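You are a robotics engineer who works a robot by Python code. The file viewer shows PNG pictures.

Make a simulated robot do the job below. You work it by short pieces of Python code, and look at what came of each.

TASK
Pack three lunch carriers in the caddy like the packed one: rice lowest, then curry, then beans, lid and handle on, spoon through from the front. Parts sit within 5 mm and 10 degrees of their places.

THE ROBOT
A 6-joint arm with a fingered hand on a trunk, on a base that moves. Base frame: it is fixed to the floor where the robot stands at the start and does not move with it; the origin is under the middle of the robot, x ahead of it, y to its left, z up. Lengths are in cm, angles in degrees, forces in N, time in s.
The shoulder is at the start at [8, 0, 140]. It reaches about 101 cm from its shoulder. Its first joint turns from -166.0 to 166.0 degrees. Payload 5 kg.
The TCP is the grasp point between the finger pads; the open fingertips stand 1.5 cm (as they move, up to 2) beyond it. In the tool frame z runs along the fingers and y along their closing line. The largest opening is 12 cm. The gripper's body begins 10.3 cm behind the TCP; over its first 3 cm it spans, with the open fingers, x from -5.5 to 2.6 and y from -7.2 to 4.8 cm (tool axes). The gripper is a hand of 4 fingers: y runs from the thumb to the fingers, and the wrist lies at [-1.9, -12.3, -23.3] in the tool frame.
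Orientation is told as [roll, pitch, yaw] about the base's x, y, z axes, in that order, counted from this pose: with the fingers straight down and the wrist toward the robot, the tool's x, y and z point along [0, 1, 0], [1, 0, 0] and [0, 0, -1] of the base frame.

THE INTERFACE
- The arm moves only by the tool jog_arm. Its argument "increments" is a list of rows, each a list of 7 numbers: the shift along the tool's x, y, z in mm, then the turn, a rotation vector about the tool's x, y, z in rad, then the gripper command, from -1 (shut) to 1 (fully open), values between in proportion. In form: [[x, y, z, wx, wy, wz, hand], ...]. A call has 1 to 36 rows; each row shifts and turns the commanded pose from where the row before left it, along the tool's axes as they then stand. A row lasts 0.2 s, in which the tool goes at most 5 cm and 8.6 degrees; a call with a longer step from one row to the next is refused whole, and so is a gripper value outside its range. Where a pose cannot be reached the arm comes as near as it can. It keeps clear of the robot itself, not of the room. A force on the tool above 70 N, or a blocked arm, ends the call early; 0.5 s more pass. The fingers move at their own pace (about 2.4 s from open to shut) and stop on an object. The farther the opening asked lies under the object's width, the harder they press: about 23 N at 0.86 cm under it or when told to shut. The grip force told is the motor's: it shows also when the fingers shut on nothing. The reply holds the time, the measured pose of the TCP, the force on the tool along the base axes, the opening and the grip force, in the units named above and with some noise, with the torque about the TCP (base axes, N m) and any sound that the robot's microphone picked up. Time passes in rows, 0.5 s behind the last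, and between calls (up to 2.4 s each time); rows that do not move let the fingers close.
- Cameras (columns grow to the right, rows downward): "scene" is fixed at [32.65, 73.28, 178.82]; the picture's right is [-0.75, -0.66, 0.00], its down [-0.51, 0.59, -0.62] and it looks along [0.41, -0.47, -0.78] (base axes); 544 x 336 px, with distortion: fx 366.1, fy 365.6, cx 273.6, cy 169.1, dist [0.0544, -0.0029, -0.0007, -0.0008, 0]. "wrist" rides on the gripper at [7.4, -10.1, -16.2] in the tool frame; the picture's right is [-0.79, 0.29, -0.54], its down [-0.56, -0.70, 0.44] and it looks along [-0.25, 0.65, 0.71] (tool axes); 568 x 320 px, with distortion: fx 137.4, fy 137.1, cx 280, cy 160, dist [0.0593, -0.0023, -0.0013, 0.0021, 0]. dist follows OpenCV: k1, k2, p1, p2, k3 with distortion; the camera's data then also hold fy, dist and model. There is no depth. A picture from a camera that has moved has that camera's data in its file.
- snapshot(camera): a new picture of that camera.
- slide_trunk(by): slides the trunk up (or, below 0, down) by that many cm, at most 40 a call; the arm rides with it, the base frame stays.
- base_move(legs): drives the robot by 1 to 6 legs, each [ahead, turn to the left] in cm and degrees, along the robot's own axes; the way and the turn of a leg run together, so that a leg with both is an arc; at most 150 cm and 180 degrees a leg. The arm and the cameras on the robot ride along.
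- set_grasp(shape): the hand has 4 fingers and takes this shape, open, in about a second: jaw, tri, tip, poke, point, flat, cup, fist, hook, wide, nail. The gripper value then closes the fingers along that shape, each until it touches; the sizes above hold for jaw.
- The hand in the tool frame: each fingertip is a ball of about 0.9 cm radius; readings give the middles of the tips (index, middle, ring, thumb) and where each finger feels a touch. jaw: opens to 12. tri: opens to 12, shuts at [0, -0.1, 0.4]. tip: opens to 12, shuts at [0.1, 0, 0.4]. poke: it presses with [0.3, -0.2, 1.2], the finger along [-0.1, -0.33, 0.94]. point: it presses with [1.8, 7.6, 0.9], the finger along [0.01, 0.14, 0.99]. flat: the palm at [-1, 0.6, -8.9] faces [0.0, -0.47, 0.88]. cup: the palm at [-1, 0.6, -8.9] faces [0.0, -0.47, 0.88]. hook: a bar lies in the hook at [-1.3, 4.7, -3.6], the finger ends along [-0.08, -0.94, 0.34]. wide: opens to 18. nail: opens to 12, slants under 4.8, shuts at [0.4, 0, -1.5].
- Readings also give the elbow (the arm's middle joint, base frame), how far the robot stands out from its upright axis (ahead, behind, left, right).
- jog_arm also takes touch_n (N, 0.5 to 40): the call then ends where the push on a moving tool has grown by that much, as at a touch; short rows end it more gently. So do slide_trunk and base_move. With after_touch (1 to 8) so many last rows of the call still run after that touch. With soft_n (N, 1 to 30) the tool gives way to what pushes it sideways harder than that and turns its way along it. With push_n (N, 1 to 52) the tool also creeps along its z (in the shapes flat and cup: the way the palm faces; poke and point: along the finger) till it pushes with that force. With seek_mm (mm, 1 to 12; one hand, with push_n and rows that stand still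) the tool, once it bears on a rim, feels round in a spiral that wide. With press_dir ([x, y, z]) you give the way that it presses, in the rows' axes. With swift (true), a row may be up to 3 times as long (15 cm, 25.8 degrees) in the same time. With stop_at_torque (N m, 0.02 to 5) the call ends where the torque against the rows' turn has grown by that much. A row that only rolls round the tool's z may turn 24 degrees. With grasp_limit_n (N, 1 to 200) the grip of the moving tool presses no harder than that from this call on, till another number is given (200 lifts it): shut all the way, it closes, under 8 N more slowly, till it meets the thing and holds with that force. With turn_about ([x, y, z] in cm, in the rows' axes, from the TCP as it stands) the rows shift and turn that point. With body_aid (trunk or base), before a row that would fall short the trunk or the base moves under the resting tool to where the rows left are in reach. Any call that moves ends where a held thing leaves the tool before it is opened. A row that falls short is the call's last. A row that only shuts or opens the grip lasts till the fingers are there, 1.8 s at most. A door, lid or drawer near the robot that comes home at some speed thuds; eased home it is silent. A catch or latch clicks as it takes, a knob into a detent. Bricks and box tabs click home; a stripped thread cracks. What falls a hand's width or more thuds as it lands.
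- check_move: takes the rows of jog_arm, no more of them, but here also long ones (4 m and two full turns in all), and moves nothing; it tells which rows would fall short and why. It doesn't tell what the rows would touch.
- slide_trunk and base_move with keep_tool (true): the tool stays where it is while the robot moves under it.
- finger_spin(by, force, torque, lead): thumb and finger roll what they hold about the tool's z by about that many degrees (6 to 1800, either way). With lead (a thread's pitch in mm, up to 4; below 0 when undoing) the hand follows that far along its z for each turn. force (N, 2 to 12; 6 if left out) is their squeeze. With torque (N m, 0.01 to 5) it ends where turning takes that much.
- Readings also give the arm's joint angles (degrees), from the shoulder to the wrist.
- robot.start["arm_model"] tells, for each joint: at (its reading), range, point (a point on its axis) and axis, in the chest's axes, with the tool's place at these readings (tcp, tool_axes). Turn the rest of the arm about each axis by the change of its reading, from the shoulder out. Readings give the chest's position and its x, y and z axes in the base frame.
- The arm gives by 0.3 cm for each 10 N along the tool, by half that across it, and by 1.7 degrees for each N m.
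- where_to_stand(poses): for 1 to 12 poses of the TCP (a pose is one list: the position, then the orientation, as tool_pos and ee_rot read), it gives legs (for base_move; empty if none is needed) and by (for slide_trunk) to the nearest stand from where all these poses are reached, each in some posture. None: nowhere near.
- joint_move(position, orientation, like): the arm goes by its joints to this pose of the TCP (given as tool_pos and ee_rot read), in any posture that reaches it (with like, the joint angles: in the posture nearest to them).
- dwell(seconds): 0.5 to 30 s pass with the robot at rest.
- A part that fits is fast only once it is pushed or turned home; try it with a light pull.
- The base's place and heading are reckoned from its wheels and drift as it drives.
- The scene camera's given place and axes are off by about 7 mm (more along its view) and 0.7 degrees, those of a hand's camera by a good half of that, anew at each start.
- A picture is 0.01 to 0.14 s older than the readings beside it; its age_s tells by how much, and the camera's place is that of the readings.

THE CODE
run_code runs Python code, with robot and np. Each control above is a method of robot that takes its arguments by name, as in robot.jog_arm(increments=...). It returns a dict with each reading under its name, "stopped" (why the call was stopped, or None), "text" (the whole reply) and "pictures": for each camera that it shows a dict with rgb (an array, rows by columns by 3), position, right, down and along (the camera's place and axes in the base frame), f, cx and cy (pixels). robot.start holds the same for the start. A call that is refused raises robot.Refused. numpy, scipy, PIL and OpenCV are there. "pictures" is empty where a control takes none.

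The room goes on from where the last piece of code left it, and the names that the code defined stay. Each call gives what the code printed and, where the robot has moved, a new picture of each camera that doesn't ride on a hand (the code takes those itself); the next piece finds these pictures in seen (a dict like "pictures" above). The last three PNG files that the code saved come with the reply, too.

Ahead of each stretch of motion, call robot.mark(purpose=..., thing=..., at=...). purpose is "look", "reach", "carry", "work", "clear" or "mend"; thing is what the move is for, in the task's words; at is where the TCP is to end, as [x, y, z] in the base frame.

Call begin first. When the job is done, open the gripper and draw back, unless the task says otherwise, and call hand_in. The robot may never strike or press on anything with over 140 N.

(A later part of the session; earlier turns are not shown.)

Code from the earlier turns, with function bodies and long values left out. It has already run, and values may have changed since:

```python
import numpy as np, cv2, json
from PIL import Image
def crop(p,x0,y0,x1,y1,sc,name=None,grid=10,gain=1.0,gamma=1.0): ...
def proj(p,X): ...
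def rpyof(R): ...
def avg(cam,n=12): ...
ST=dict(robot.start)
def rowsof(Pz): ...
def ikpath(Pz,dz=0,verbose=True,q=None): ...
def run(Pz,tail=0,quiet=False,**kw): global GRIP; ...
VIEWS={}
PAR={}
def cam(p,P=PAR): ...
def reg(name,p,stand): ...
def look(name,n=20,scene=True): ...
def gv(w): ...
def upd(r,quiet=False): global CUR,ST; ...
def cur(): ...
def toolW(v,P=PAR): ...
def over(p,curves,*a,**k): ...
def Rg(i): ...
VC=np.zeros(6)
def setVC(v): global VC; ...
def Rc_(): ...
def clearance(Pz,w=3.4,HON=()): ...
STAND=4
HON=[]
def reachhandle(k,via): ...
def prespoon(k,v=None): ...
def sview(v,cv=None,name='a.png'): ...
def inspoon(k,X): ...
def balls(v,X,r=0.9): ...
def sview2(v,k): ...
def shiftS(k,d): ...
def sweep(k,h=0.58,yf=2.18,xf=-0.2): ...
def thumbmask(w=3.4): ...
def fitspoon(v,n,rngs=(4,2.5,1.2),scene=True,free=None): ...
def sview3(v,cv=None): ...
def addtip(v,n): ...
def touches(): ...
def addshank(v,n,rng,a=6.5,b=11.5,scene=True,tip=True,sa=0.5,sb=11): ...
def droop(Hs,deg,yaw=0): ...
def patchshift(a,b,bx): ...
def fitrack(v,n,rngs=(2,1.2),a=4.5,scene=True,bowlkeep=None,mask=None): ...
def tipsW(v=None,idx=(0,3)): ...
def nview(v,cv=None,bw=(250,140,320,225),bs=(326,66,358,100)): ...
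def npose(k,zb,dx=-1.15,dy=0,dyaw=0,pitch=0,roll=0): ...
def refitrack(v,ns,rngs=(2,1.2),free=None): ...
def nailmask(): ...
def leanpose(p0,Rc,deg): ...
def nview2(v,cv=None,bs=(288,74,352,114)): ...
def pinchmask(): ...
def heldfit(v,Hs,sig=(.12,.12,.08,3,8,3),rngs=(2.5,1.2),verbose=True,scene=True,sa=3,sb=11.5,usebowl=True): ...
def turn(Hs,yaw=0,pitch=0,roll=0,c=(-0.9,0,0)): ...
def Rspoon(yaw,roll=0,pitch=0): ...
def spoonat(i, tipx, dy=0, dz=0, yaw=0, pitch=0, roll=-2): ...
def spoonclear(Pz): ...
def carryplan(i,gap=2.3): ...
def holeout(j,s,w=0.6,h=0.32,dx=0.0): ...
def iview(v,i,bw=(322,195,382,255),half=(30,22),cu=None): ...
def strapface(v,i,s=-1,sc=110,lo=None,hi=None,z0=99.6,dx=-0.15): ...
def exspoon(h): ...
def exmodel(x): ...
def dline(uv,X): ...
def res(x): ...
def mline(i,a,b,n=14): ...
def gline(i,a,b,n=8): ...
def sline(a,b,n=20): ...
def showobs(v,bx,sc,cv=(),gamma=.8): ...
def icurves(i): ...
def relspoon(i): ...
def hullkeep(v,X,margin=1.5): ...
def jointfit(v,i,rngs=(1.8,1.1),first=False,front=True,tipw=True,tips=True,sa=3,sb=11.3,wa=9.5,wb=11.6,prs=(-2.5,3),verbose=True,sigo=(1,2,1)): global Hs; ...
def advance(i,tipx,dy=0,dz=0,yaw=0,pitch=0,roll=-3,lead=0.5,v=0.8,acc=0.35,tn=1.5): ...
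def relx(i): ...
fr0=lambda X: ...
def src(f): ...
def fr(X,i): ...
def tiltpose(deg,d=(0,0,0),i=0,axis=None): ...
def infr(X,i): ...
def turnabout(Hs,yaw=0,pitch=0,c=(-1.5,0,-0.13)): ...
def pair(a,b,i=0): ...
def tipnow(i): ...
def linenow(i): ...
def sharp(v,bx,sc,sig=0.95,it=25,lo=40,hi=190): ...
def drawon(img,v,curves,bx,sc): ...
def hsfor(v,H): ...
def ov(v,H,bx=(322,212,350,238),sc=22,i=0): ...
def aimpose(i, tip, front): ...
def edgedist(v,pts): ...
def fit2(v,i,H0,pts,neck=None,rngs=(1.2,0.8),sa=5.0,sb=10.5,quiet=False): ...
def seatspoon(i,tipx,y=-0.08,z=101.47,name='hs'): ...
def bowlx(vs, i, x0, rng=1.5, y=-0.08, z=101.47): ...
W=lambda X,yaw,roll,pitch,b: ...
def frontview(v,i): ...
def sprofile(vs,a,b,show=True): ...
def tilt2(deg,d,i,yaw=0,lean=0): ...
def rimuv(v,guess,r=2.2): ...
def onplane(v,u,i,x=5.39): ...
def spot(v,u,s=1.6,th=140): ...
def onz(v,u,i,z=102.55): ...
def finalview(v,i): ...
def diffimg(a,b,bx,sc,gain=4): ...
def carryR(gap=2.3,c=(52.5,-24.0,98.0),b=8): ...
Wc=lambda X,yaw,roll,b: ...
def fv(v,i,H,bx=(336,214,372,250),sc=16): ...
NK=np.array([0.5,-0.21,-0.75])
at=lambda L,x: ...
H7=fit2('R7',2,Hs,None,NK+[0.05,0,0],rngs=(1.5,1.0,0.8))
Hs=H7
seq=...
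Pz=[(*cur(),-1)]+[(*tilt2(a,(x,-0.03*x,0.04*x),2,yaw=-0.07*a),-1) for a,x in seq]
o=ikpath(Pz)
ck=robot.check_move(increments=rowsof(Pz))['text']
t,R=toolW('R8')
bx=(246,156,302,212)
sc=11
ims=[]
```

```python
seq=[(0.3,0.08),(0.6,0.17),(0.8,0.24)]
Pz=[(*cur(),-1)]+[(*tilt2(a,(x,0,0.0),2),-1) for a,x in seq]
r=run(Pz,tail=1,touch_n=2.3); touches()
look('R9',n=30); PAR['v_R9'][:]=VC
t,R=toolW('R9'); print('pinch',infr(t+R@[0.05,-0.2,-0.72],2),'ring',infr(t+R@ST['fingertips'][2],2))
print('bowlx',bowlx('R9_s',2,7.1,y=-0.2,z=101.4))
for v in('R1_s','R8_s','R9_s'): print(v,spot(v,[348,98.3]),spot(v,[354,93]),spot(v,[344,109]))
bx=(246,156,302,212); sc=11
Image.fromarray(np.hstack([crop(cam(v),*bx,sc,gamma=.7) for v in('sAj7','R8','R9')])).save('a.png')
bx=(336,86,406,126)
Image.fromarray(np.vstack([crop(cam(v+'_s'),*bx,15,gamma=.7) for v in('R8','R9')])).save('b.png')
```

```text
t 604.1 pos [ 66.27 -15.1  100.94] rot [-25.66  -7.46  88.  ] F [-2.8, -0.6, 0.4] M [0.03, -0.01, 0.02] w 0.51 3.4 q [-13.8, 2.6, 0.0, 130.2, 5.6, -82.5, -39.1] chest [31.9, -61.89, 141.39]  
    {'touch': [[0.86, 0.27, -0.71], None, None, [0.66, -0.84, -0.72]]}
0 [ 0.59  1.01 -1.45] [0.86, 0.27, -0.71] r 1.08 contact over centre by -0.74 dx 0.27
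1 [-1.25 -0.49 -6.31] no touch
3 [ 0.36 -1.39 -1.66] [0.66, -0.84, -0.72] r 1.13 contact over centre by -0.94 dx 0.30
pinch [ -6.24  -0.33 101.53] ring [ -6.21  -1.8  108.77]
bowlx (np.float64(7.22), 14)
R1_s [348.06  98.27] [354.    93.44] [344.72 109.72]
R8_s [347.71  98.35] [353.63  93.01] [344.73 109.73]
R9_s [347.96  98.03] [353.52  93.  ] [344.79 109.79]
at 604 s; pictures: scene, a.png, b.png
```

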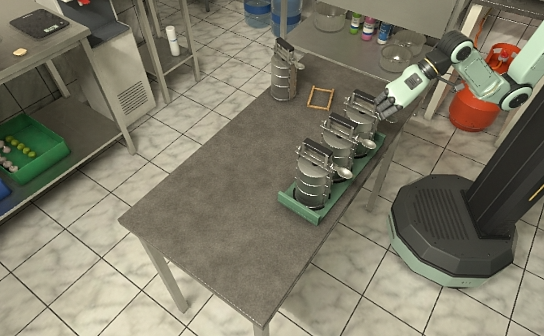

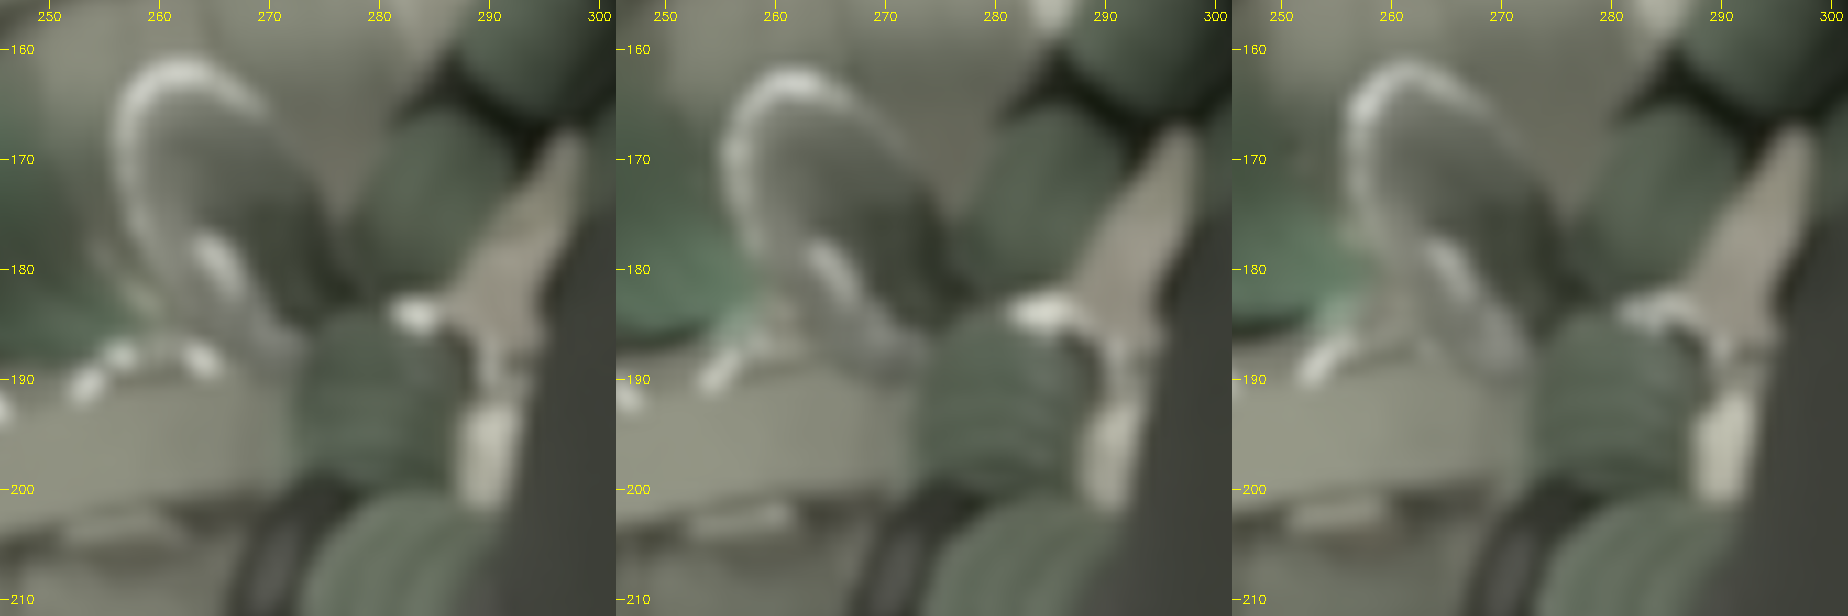

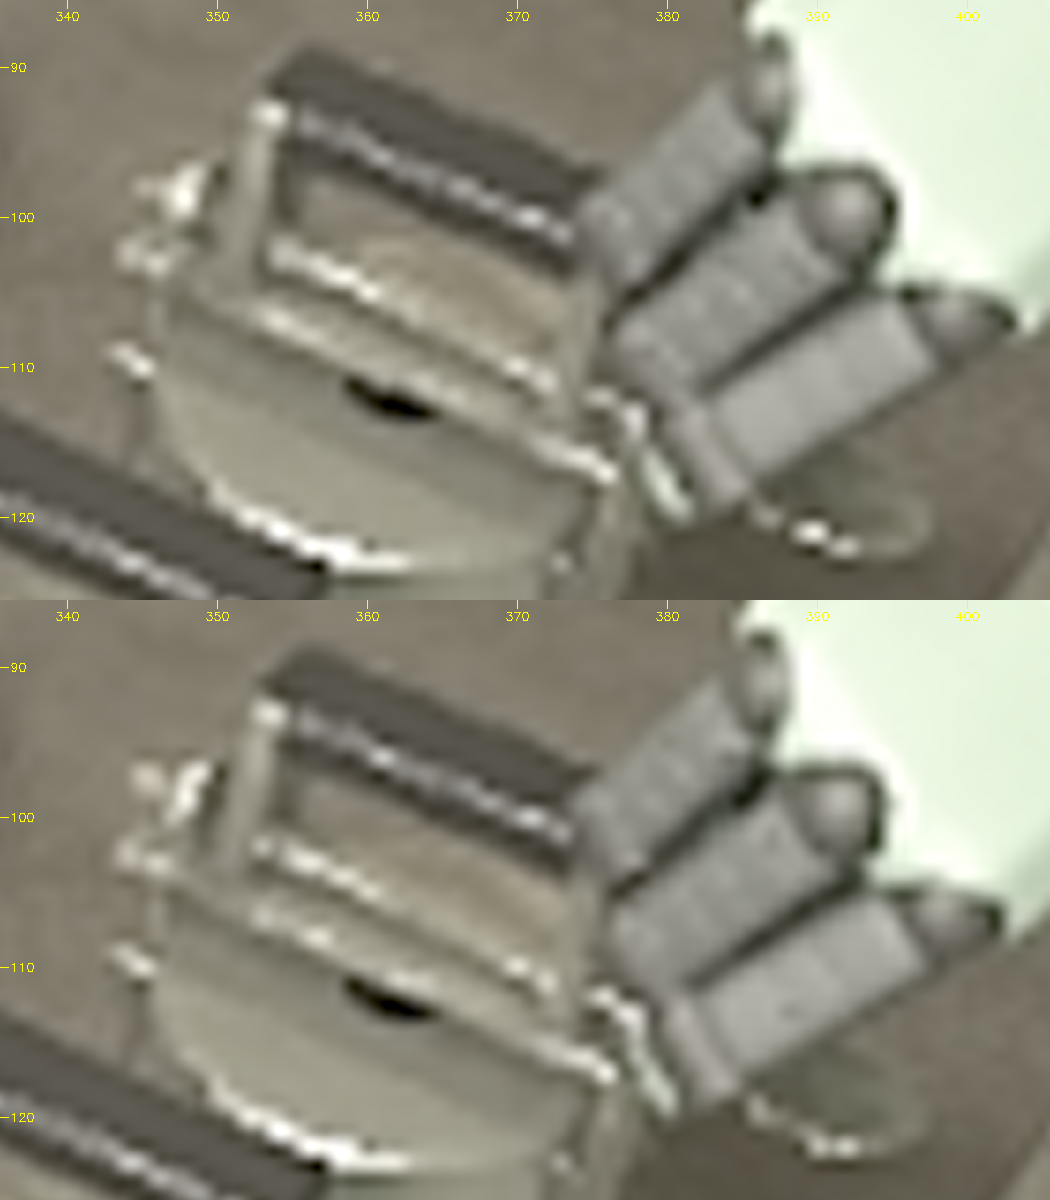

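```python
p0,Rc=cur(); F=Rc_().T@Rg(2); g=gv(1.9)
offs=[[-0.08,0,0.35],[-0.2,0,1.1],[-0.55,-0.15,2.0],[-1.1,-0.35,2.9]]
Pz=[(p0,Rc,-1),(p0,Rc,g)]+[(p0+F@np.array(d),Rc,g) for d in offs]
more=[([-2.0,-0.5,3.9],g),([-3.2,-0.5,4.9],g),([-4.6,-0.3,5.9],g+0.25),([-5.9,0,6.7],g+0.7),([-6.9,0.3,7.3],g+1.2),([-7.4,0.4,7.6],1.0),([-7.5,0.4,7.7],1.0)]
Pz+=[(p0+F@np.array(d),Rc,min(1.0,gg)) for d,gg in more]
o=ikpath(Pz); print(g,o[:,3].round(0),clearance(Pz[6:],12,HON),clearance(Pz,4.5,HON))
ck=robot.check_move(increments=rowsof(Pz))['text']; print(ck); assert 'every row' in ck
print(np.round(rowsof(Pz),2))
```

```text
rows 12 ikerr 0.01 qmin [-26.   2.   0. 130.  -4. -99. -39.] qmax [-14.   7.   0. 143.   6. -82. -31.] dq 2.0 elbow zmin [ 41. -52. 101.]
-0.6833333333333333 [130. 130. 131. 131. 133. 134. 136. 138. 140. 141. 142. 142. 143.] [4.  4.7 6.  7.3 8.4 8.9 9. ] [0.5 0.5 0.5 0.5 0.5 0.8 1.5 2.7 4.3 5.8 7.  7.6 7.7]
every row is in reach
fingertips at the last pose, as now bent (base frame): [[57.6, -14.2, 109.9], [57.1, -16.2, 114.8], [58.5, -16.8, 116.6], [57.7, -16.6, 109.9]]
[[  0.     0.     0.     0.     0.     0.    -0.68]
 [ -0.79   0.38  -3.48   0.     0.     0.    -0.68]
 [ -2.15   0.86  -7.24   0.     0.     0.    -0.68]
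 [ -0.95  -0.64  -9.7    0.     0.     0.    -0.68]
 [  0.76  -1.33 -10.63   0.     0.     0.    -0.68]
 [  3.52  -1.04 -13.03   0.     0.     0.    -0.68]
 [  6.41   0.15 -14.24   0.     0.     0.    -0.68]
 [  8.48   1.93 -14.98   0.     0.     0.    -0.43]
 [  8.59   2.75 -12.67   0.     0.     0.     0.02]
 [  6.78   2.78  -9.56   0.     0.     0.     0.52]
 [  3.32   0.9   -4.82   0.     0.     0.     1.  ]
 [  0.46   0.03  -1.34   0.     0.     0.     1.  ]]
at 604 s; pictures: scene
```

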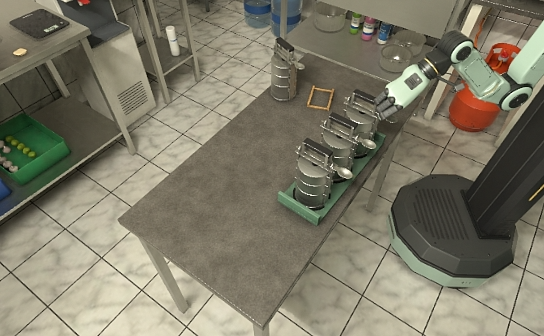

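```python
robot.mark(purpose='clear',thing='spoon',at=[float(x) for x in Pz[-1][0].round(1)])
r=run(Pz,tail=2,grasp_limit_n=5); touches()
look('Fin',n=30); PAR['v_Fin'][:]=VC
s=avg('scene',30); s['st']=VIEWS['Fin']['st']; reg('Fin_s',s,STAND)
for i in range(3): print('bowlx',i,bowlx('Fin_s',i,7.1,y=-0.2,z=101.4))
Image.fromarray(crop(cam('Fin_s'),262,70,412,232,7,gamma=.8)).save('a.png')
Image.fromarray(crop(cam('Fin_s'),255,28,345,118,10,gamma=.8)).save('b.png')
Image.fromarray(crop(cam('Fin'),200,120,440,320,5,gamma=.8)).save('c.png')
```

```text
t 608.2 pos [ 58.82 -14.98 108.67] rot [-25.59  -7.5   88.06] F [0.5, -0.5, -0.2] M [0.0, -0.01, 0.01] w 9.93 0.1 q [-25.5, 7.2, 0.0, 142.2, -3.5, -98.9, -31.5] chest [31.93, -61.88, 141.39]  
    {'mean force': [-0.36, -0.13, 0.0]}
0 [-0.05  5.97  0.51] no touch
1 [-1.22 -0.46 -5.61] no touch
3 [ 0.22 -6.05  0.35] no touch
bowlx 0 (np.float64(7.37), 14)
bowlx 1 (np.float64(7.27), 14)
bowlx 2 (np.float64(7.25), 13)
at 613 s; pictures: scene, a.png, b.png, c.png
```

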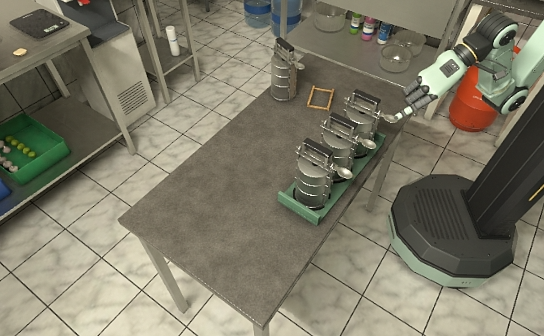

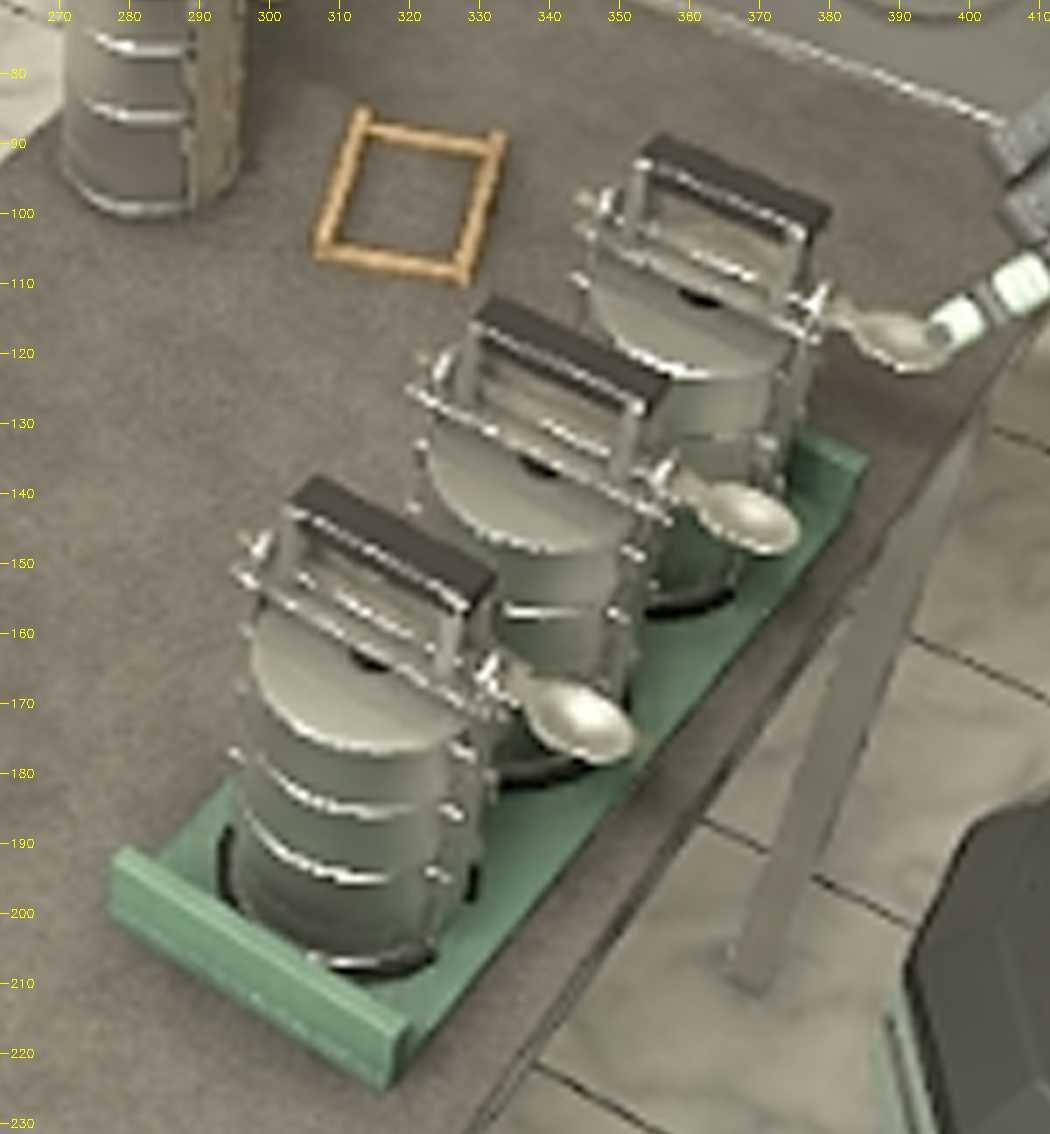

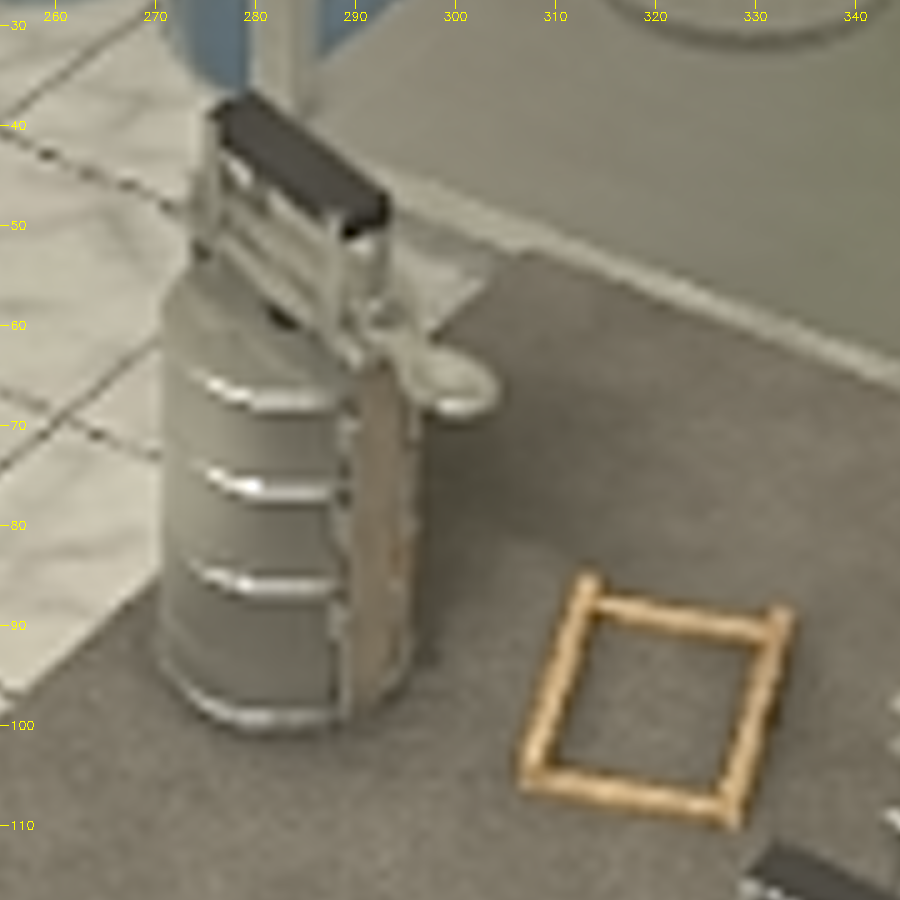

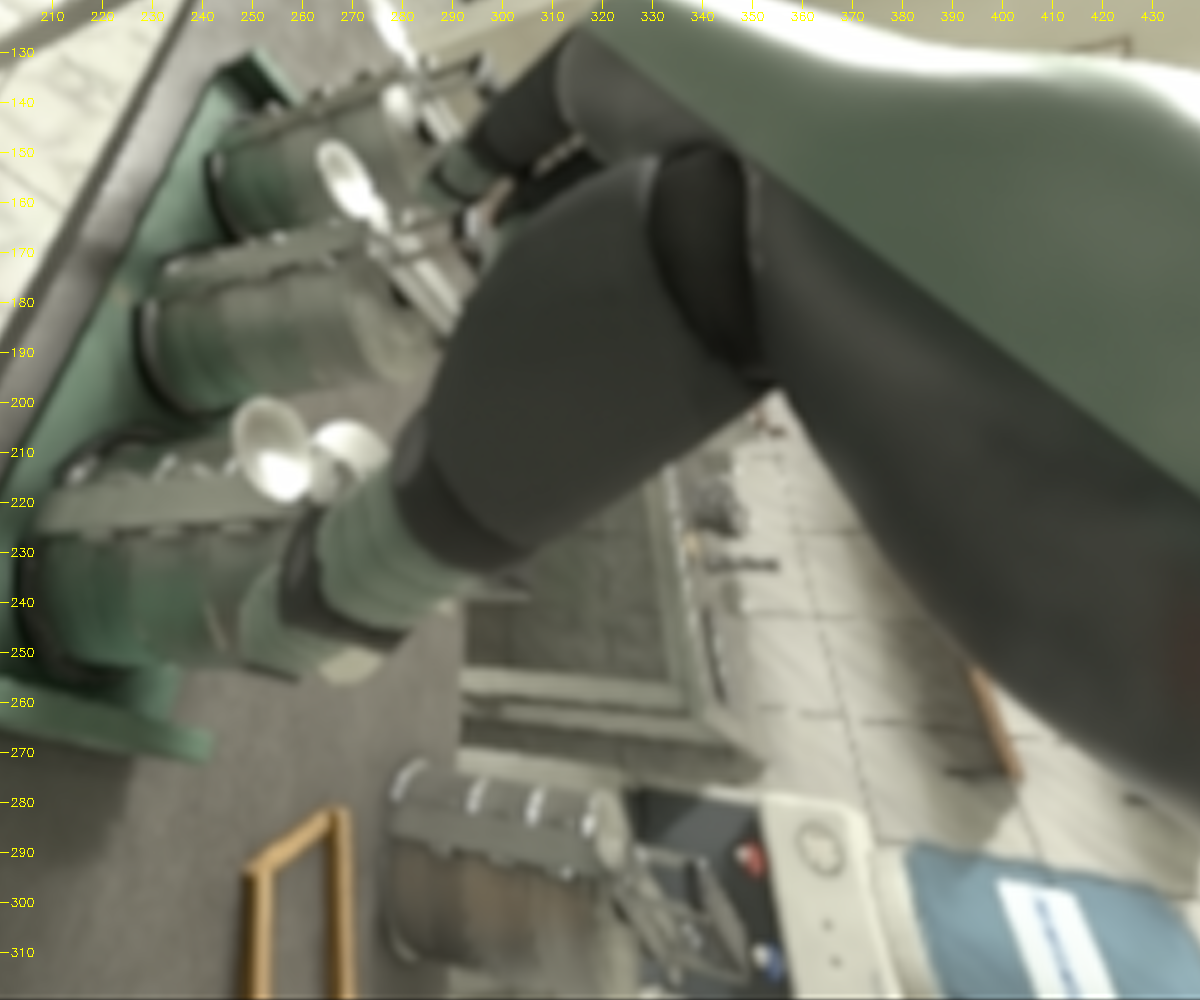

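```python
S0=robot.start['pictures']['scene']['rgb']; VIEWS['S0']={'rgb':S0}
S1=VIEWS['Fin_s']['rgb']
for nm,bx in(('example',(268,38,304,100)),('rack',(304,102,332,112)),('caddy left end',(276,192,320,226)),('table corner',(112,205,150,245))):
    print(nm,patchshift('S0','Fin_s',bx))
print('R carrier vs before spoon',patchshift('R1_s','Fin_s',(346,112,372,124)),'handle',patchshift('R1_s','Fin_s',(352,87,378,102)))
print(robot.snapshot(camera='scene')['text'][:300])
Image.fromarray(np.vstack([np.array(Image.fromarray(np.clip(x,0,255).astype(np.uint8)).resize((1360,840),Image.BICUBIC)) for x in(S0,S1)])).save('a.png')
Image.fromarray(over(cam('Fin_s'),sum([icurves(i)[3:] for i in range(3)],[]),(272,80,402,215),8)).save('b.png')
VIEWS.pop('S0');
```

```text
example [0.01 0.01]
rack [ 0.01 -0.13]
caddy left end [0.   0.03]
table corner [-0.01  0.02]
R carrier vs before spoon [0.01 0.  ] handle [ 0.   -0.05]
taken
at 615 s; pictures: a.png, b.png
```

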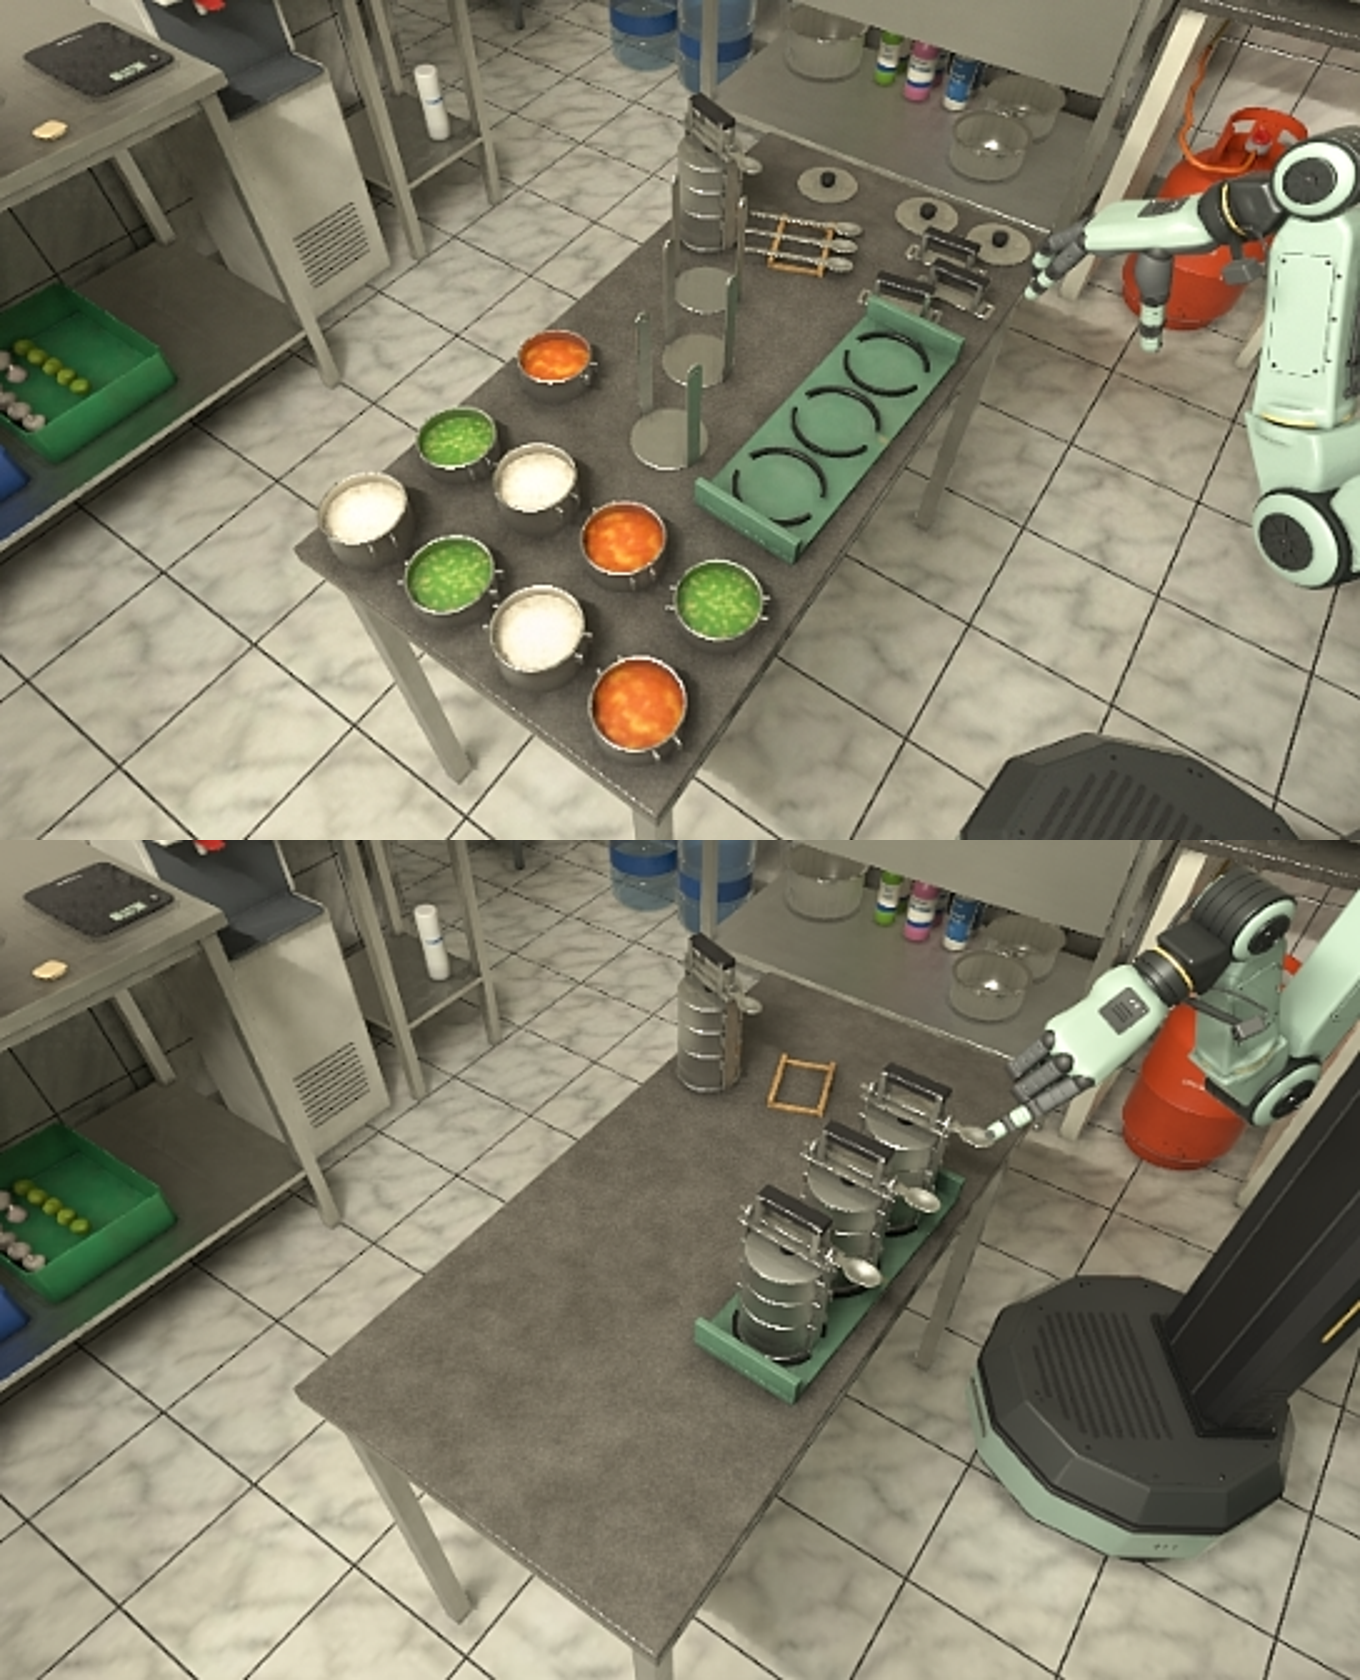

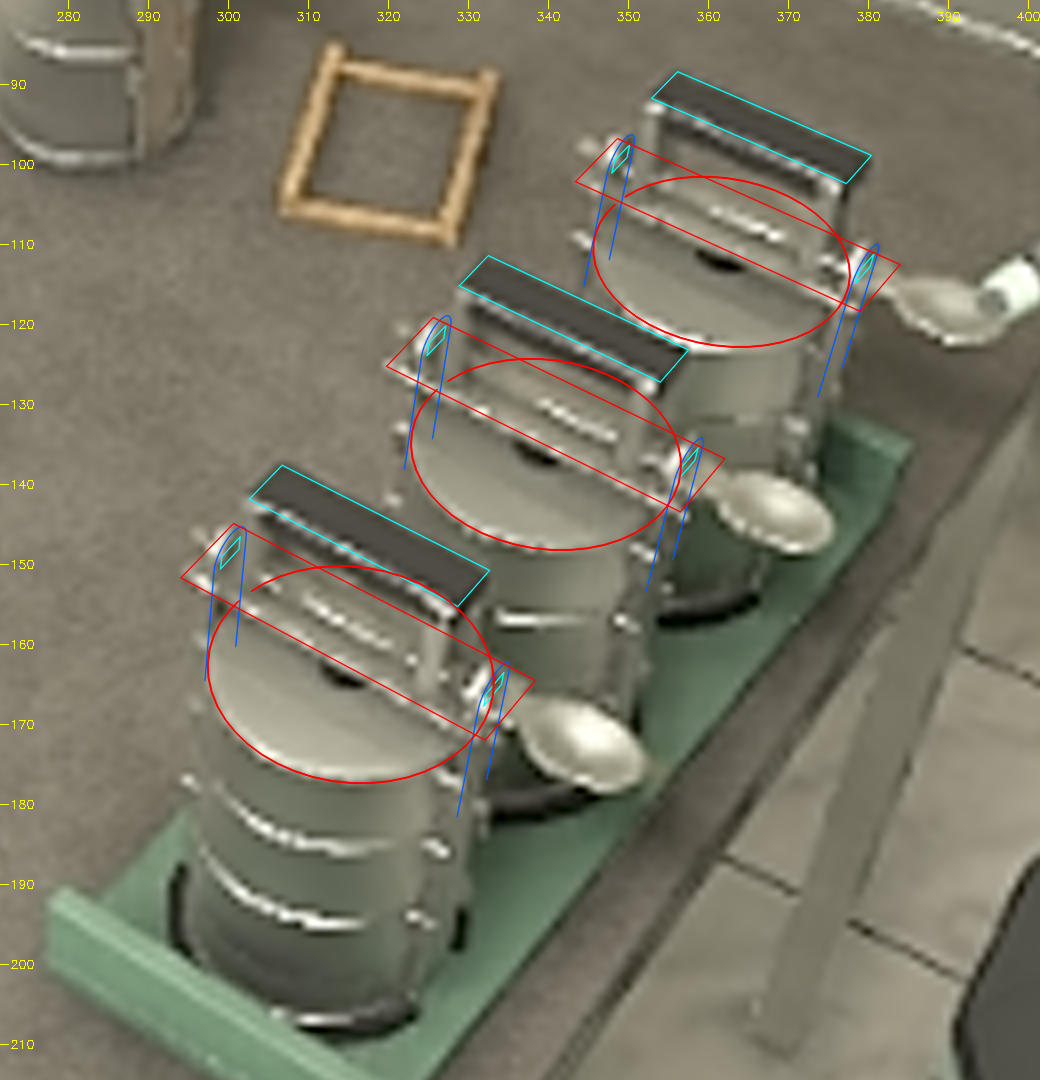

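```python
p0,_=cur()
robot.mark(purpose='clear',thing='lunch carriers',at=[float(x) for x in (p0+[0,0,8]).round(1)])
r=upd(robot.slide_trunk(by=8))
s=avg('scene',12); s['st']={k:v for k,v in ST.items() if k!='pictures'}; reg('End_s',s,STAND)
for i in range(3): print('bowlx',i,bowlx('End_s',i,7.1,y=-0.2,z=101.4))
Image.fromarray(crop(cam('End_s'),262,30,440,232,6,gamma=.8)).save('a.png')
```

```text
t 616.3 pos [ 58.75 -15.01 116.49] rot [-25.74  -7.48  88.02] F [-1.0, 0.1, 0.8] M [0.0, -0.02, 0.02] w 11.17 0.1 q [-25.6, 7.2, 0.0, 142.3, -3.6, -99.0, -31.4] chest [31.81, -62.02, 149.27]  
bowlx 0 (np.float64(7.37), 14)
bowlx 1 (np.float64(7.27), 14)
bowlx 2 (np.float64(7.26), 14)
at 617 s; pictures: scene, a.png
```

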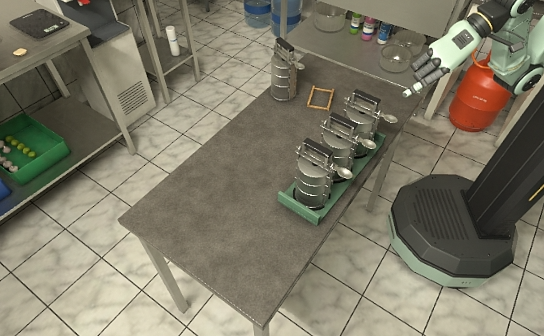

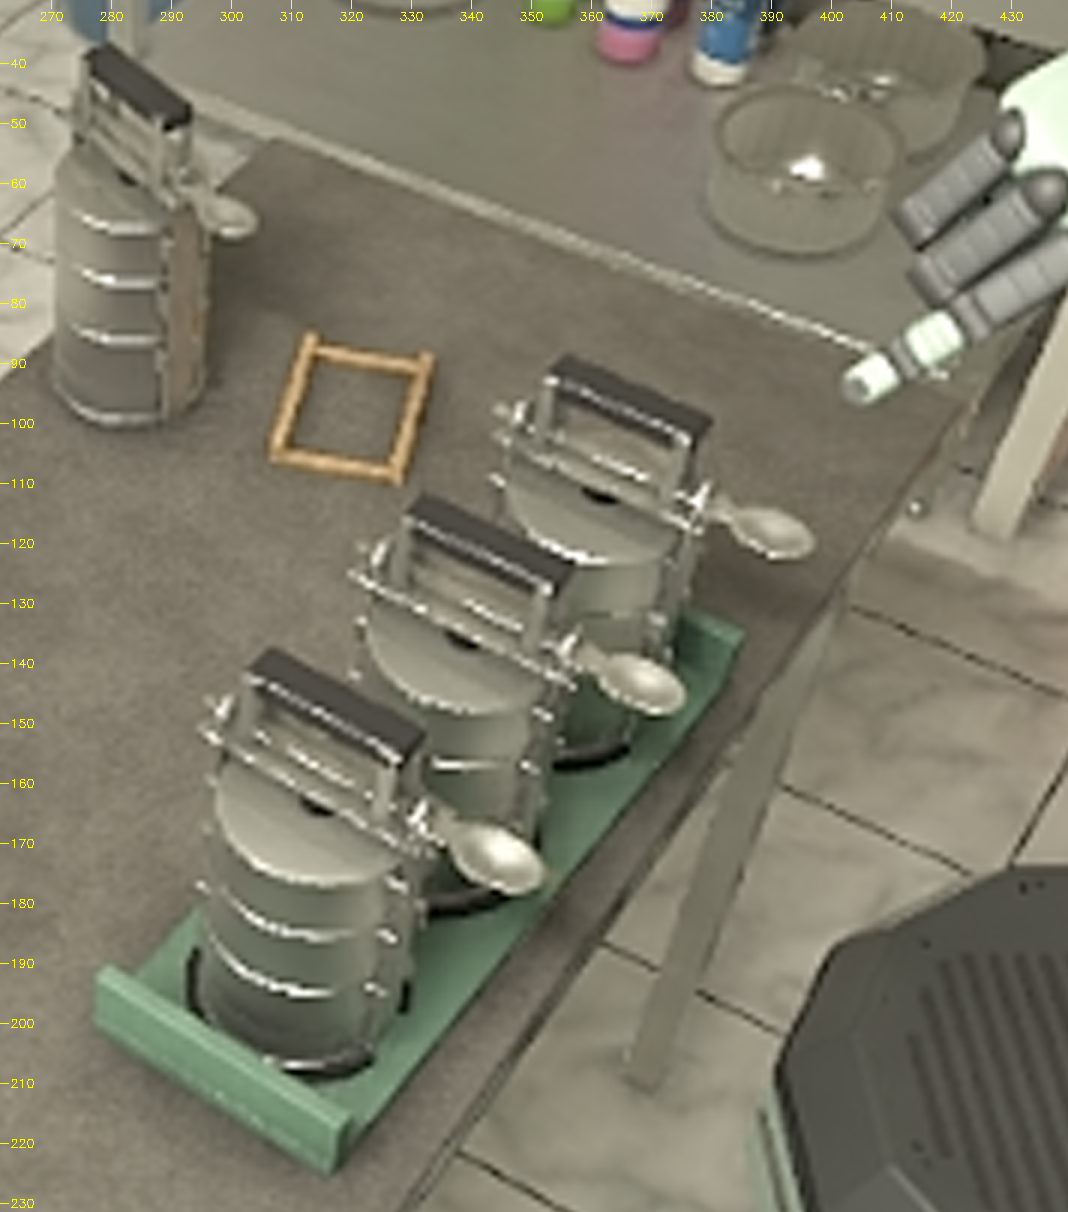

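Request:
hand_in()

```text
Handed in.
```

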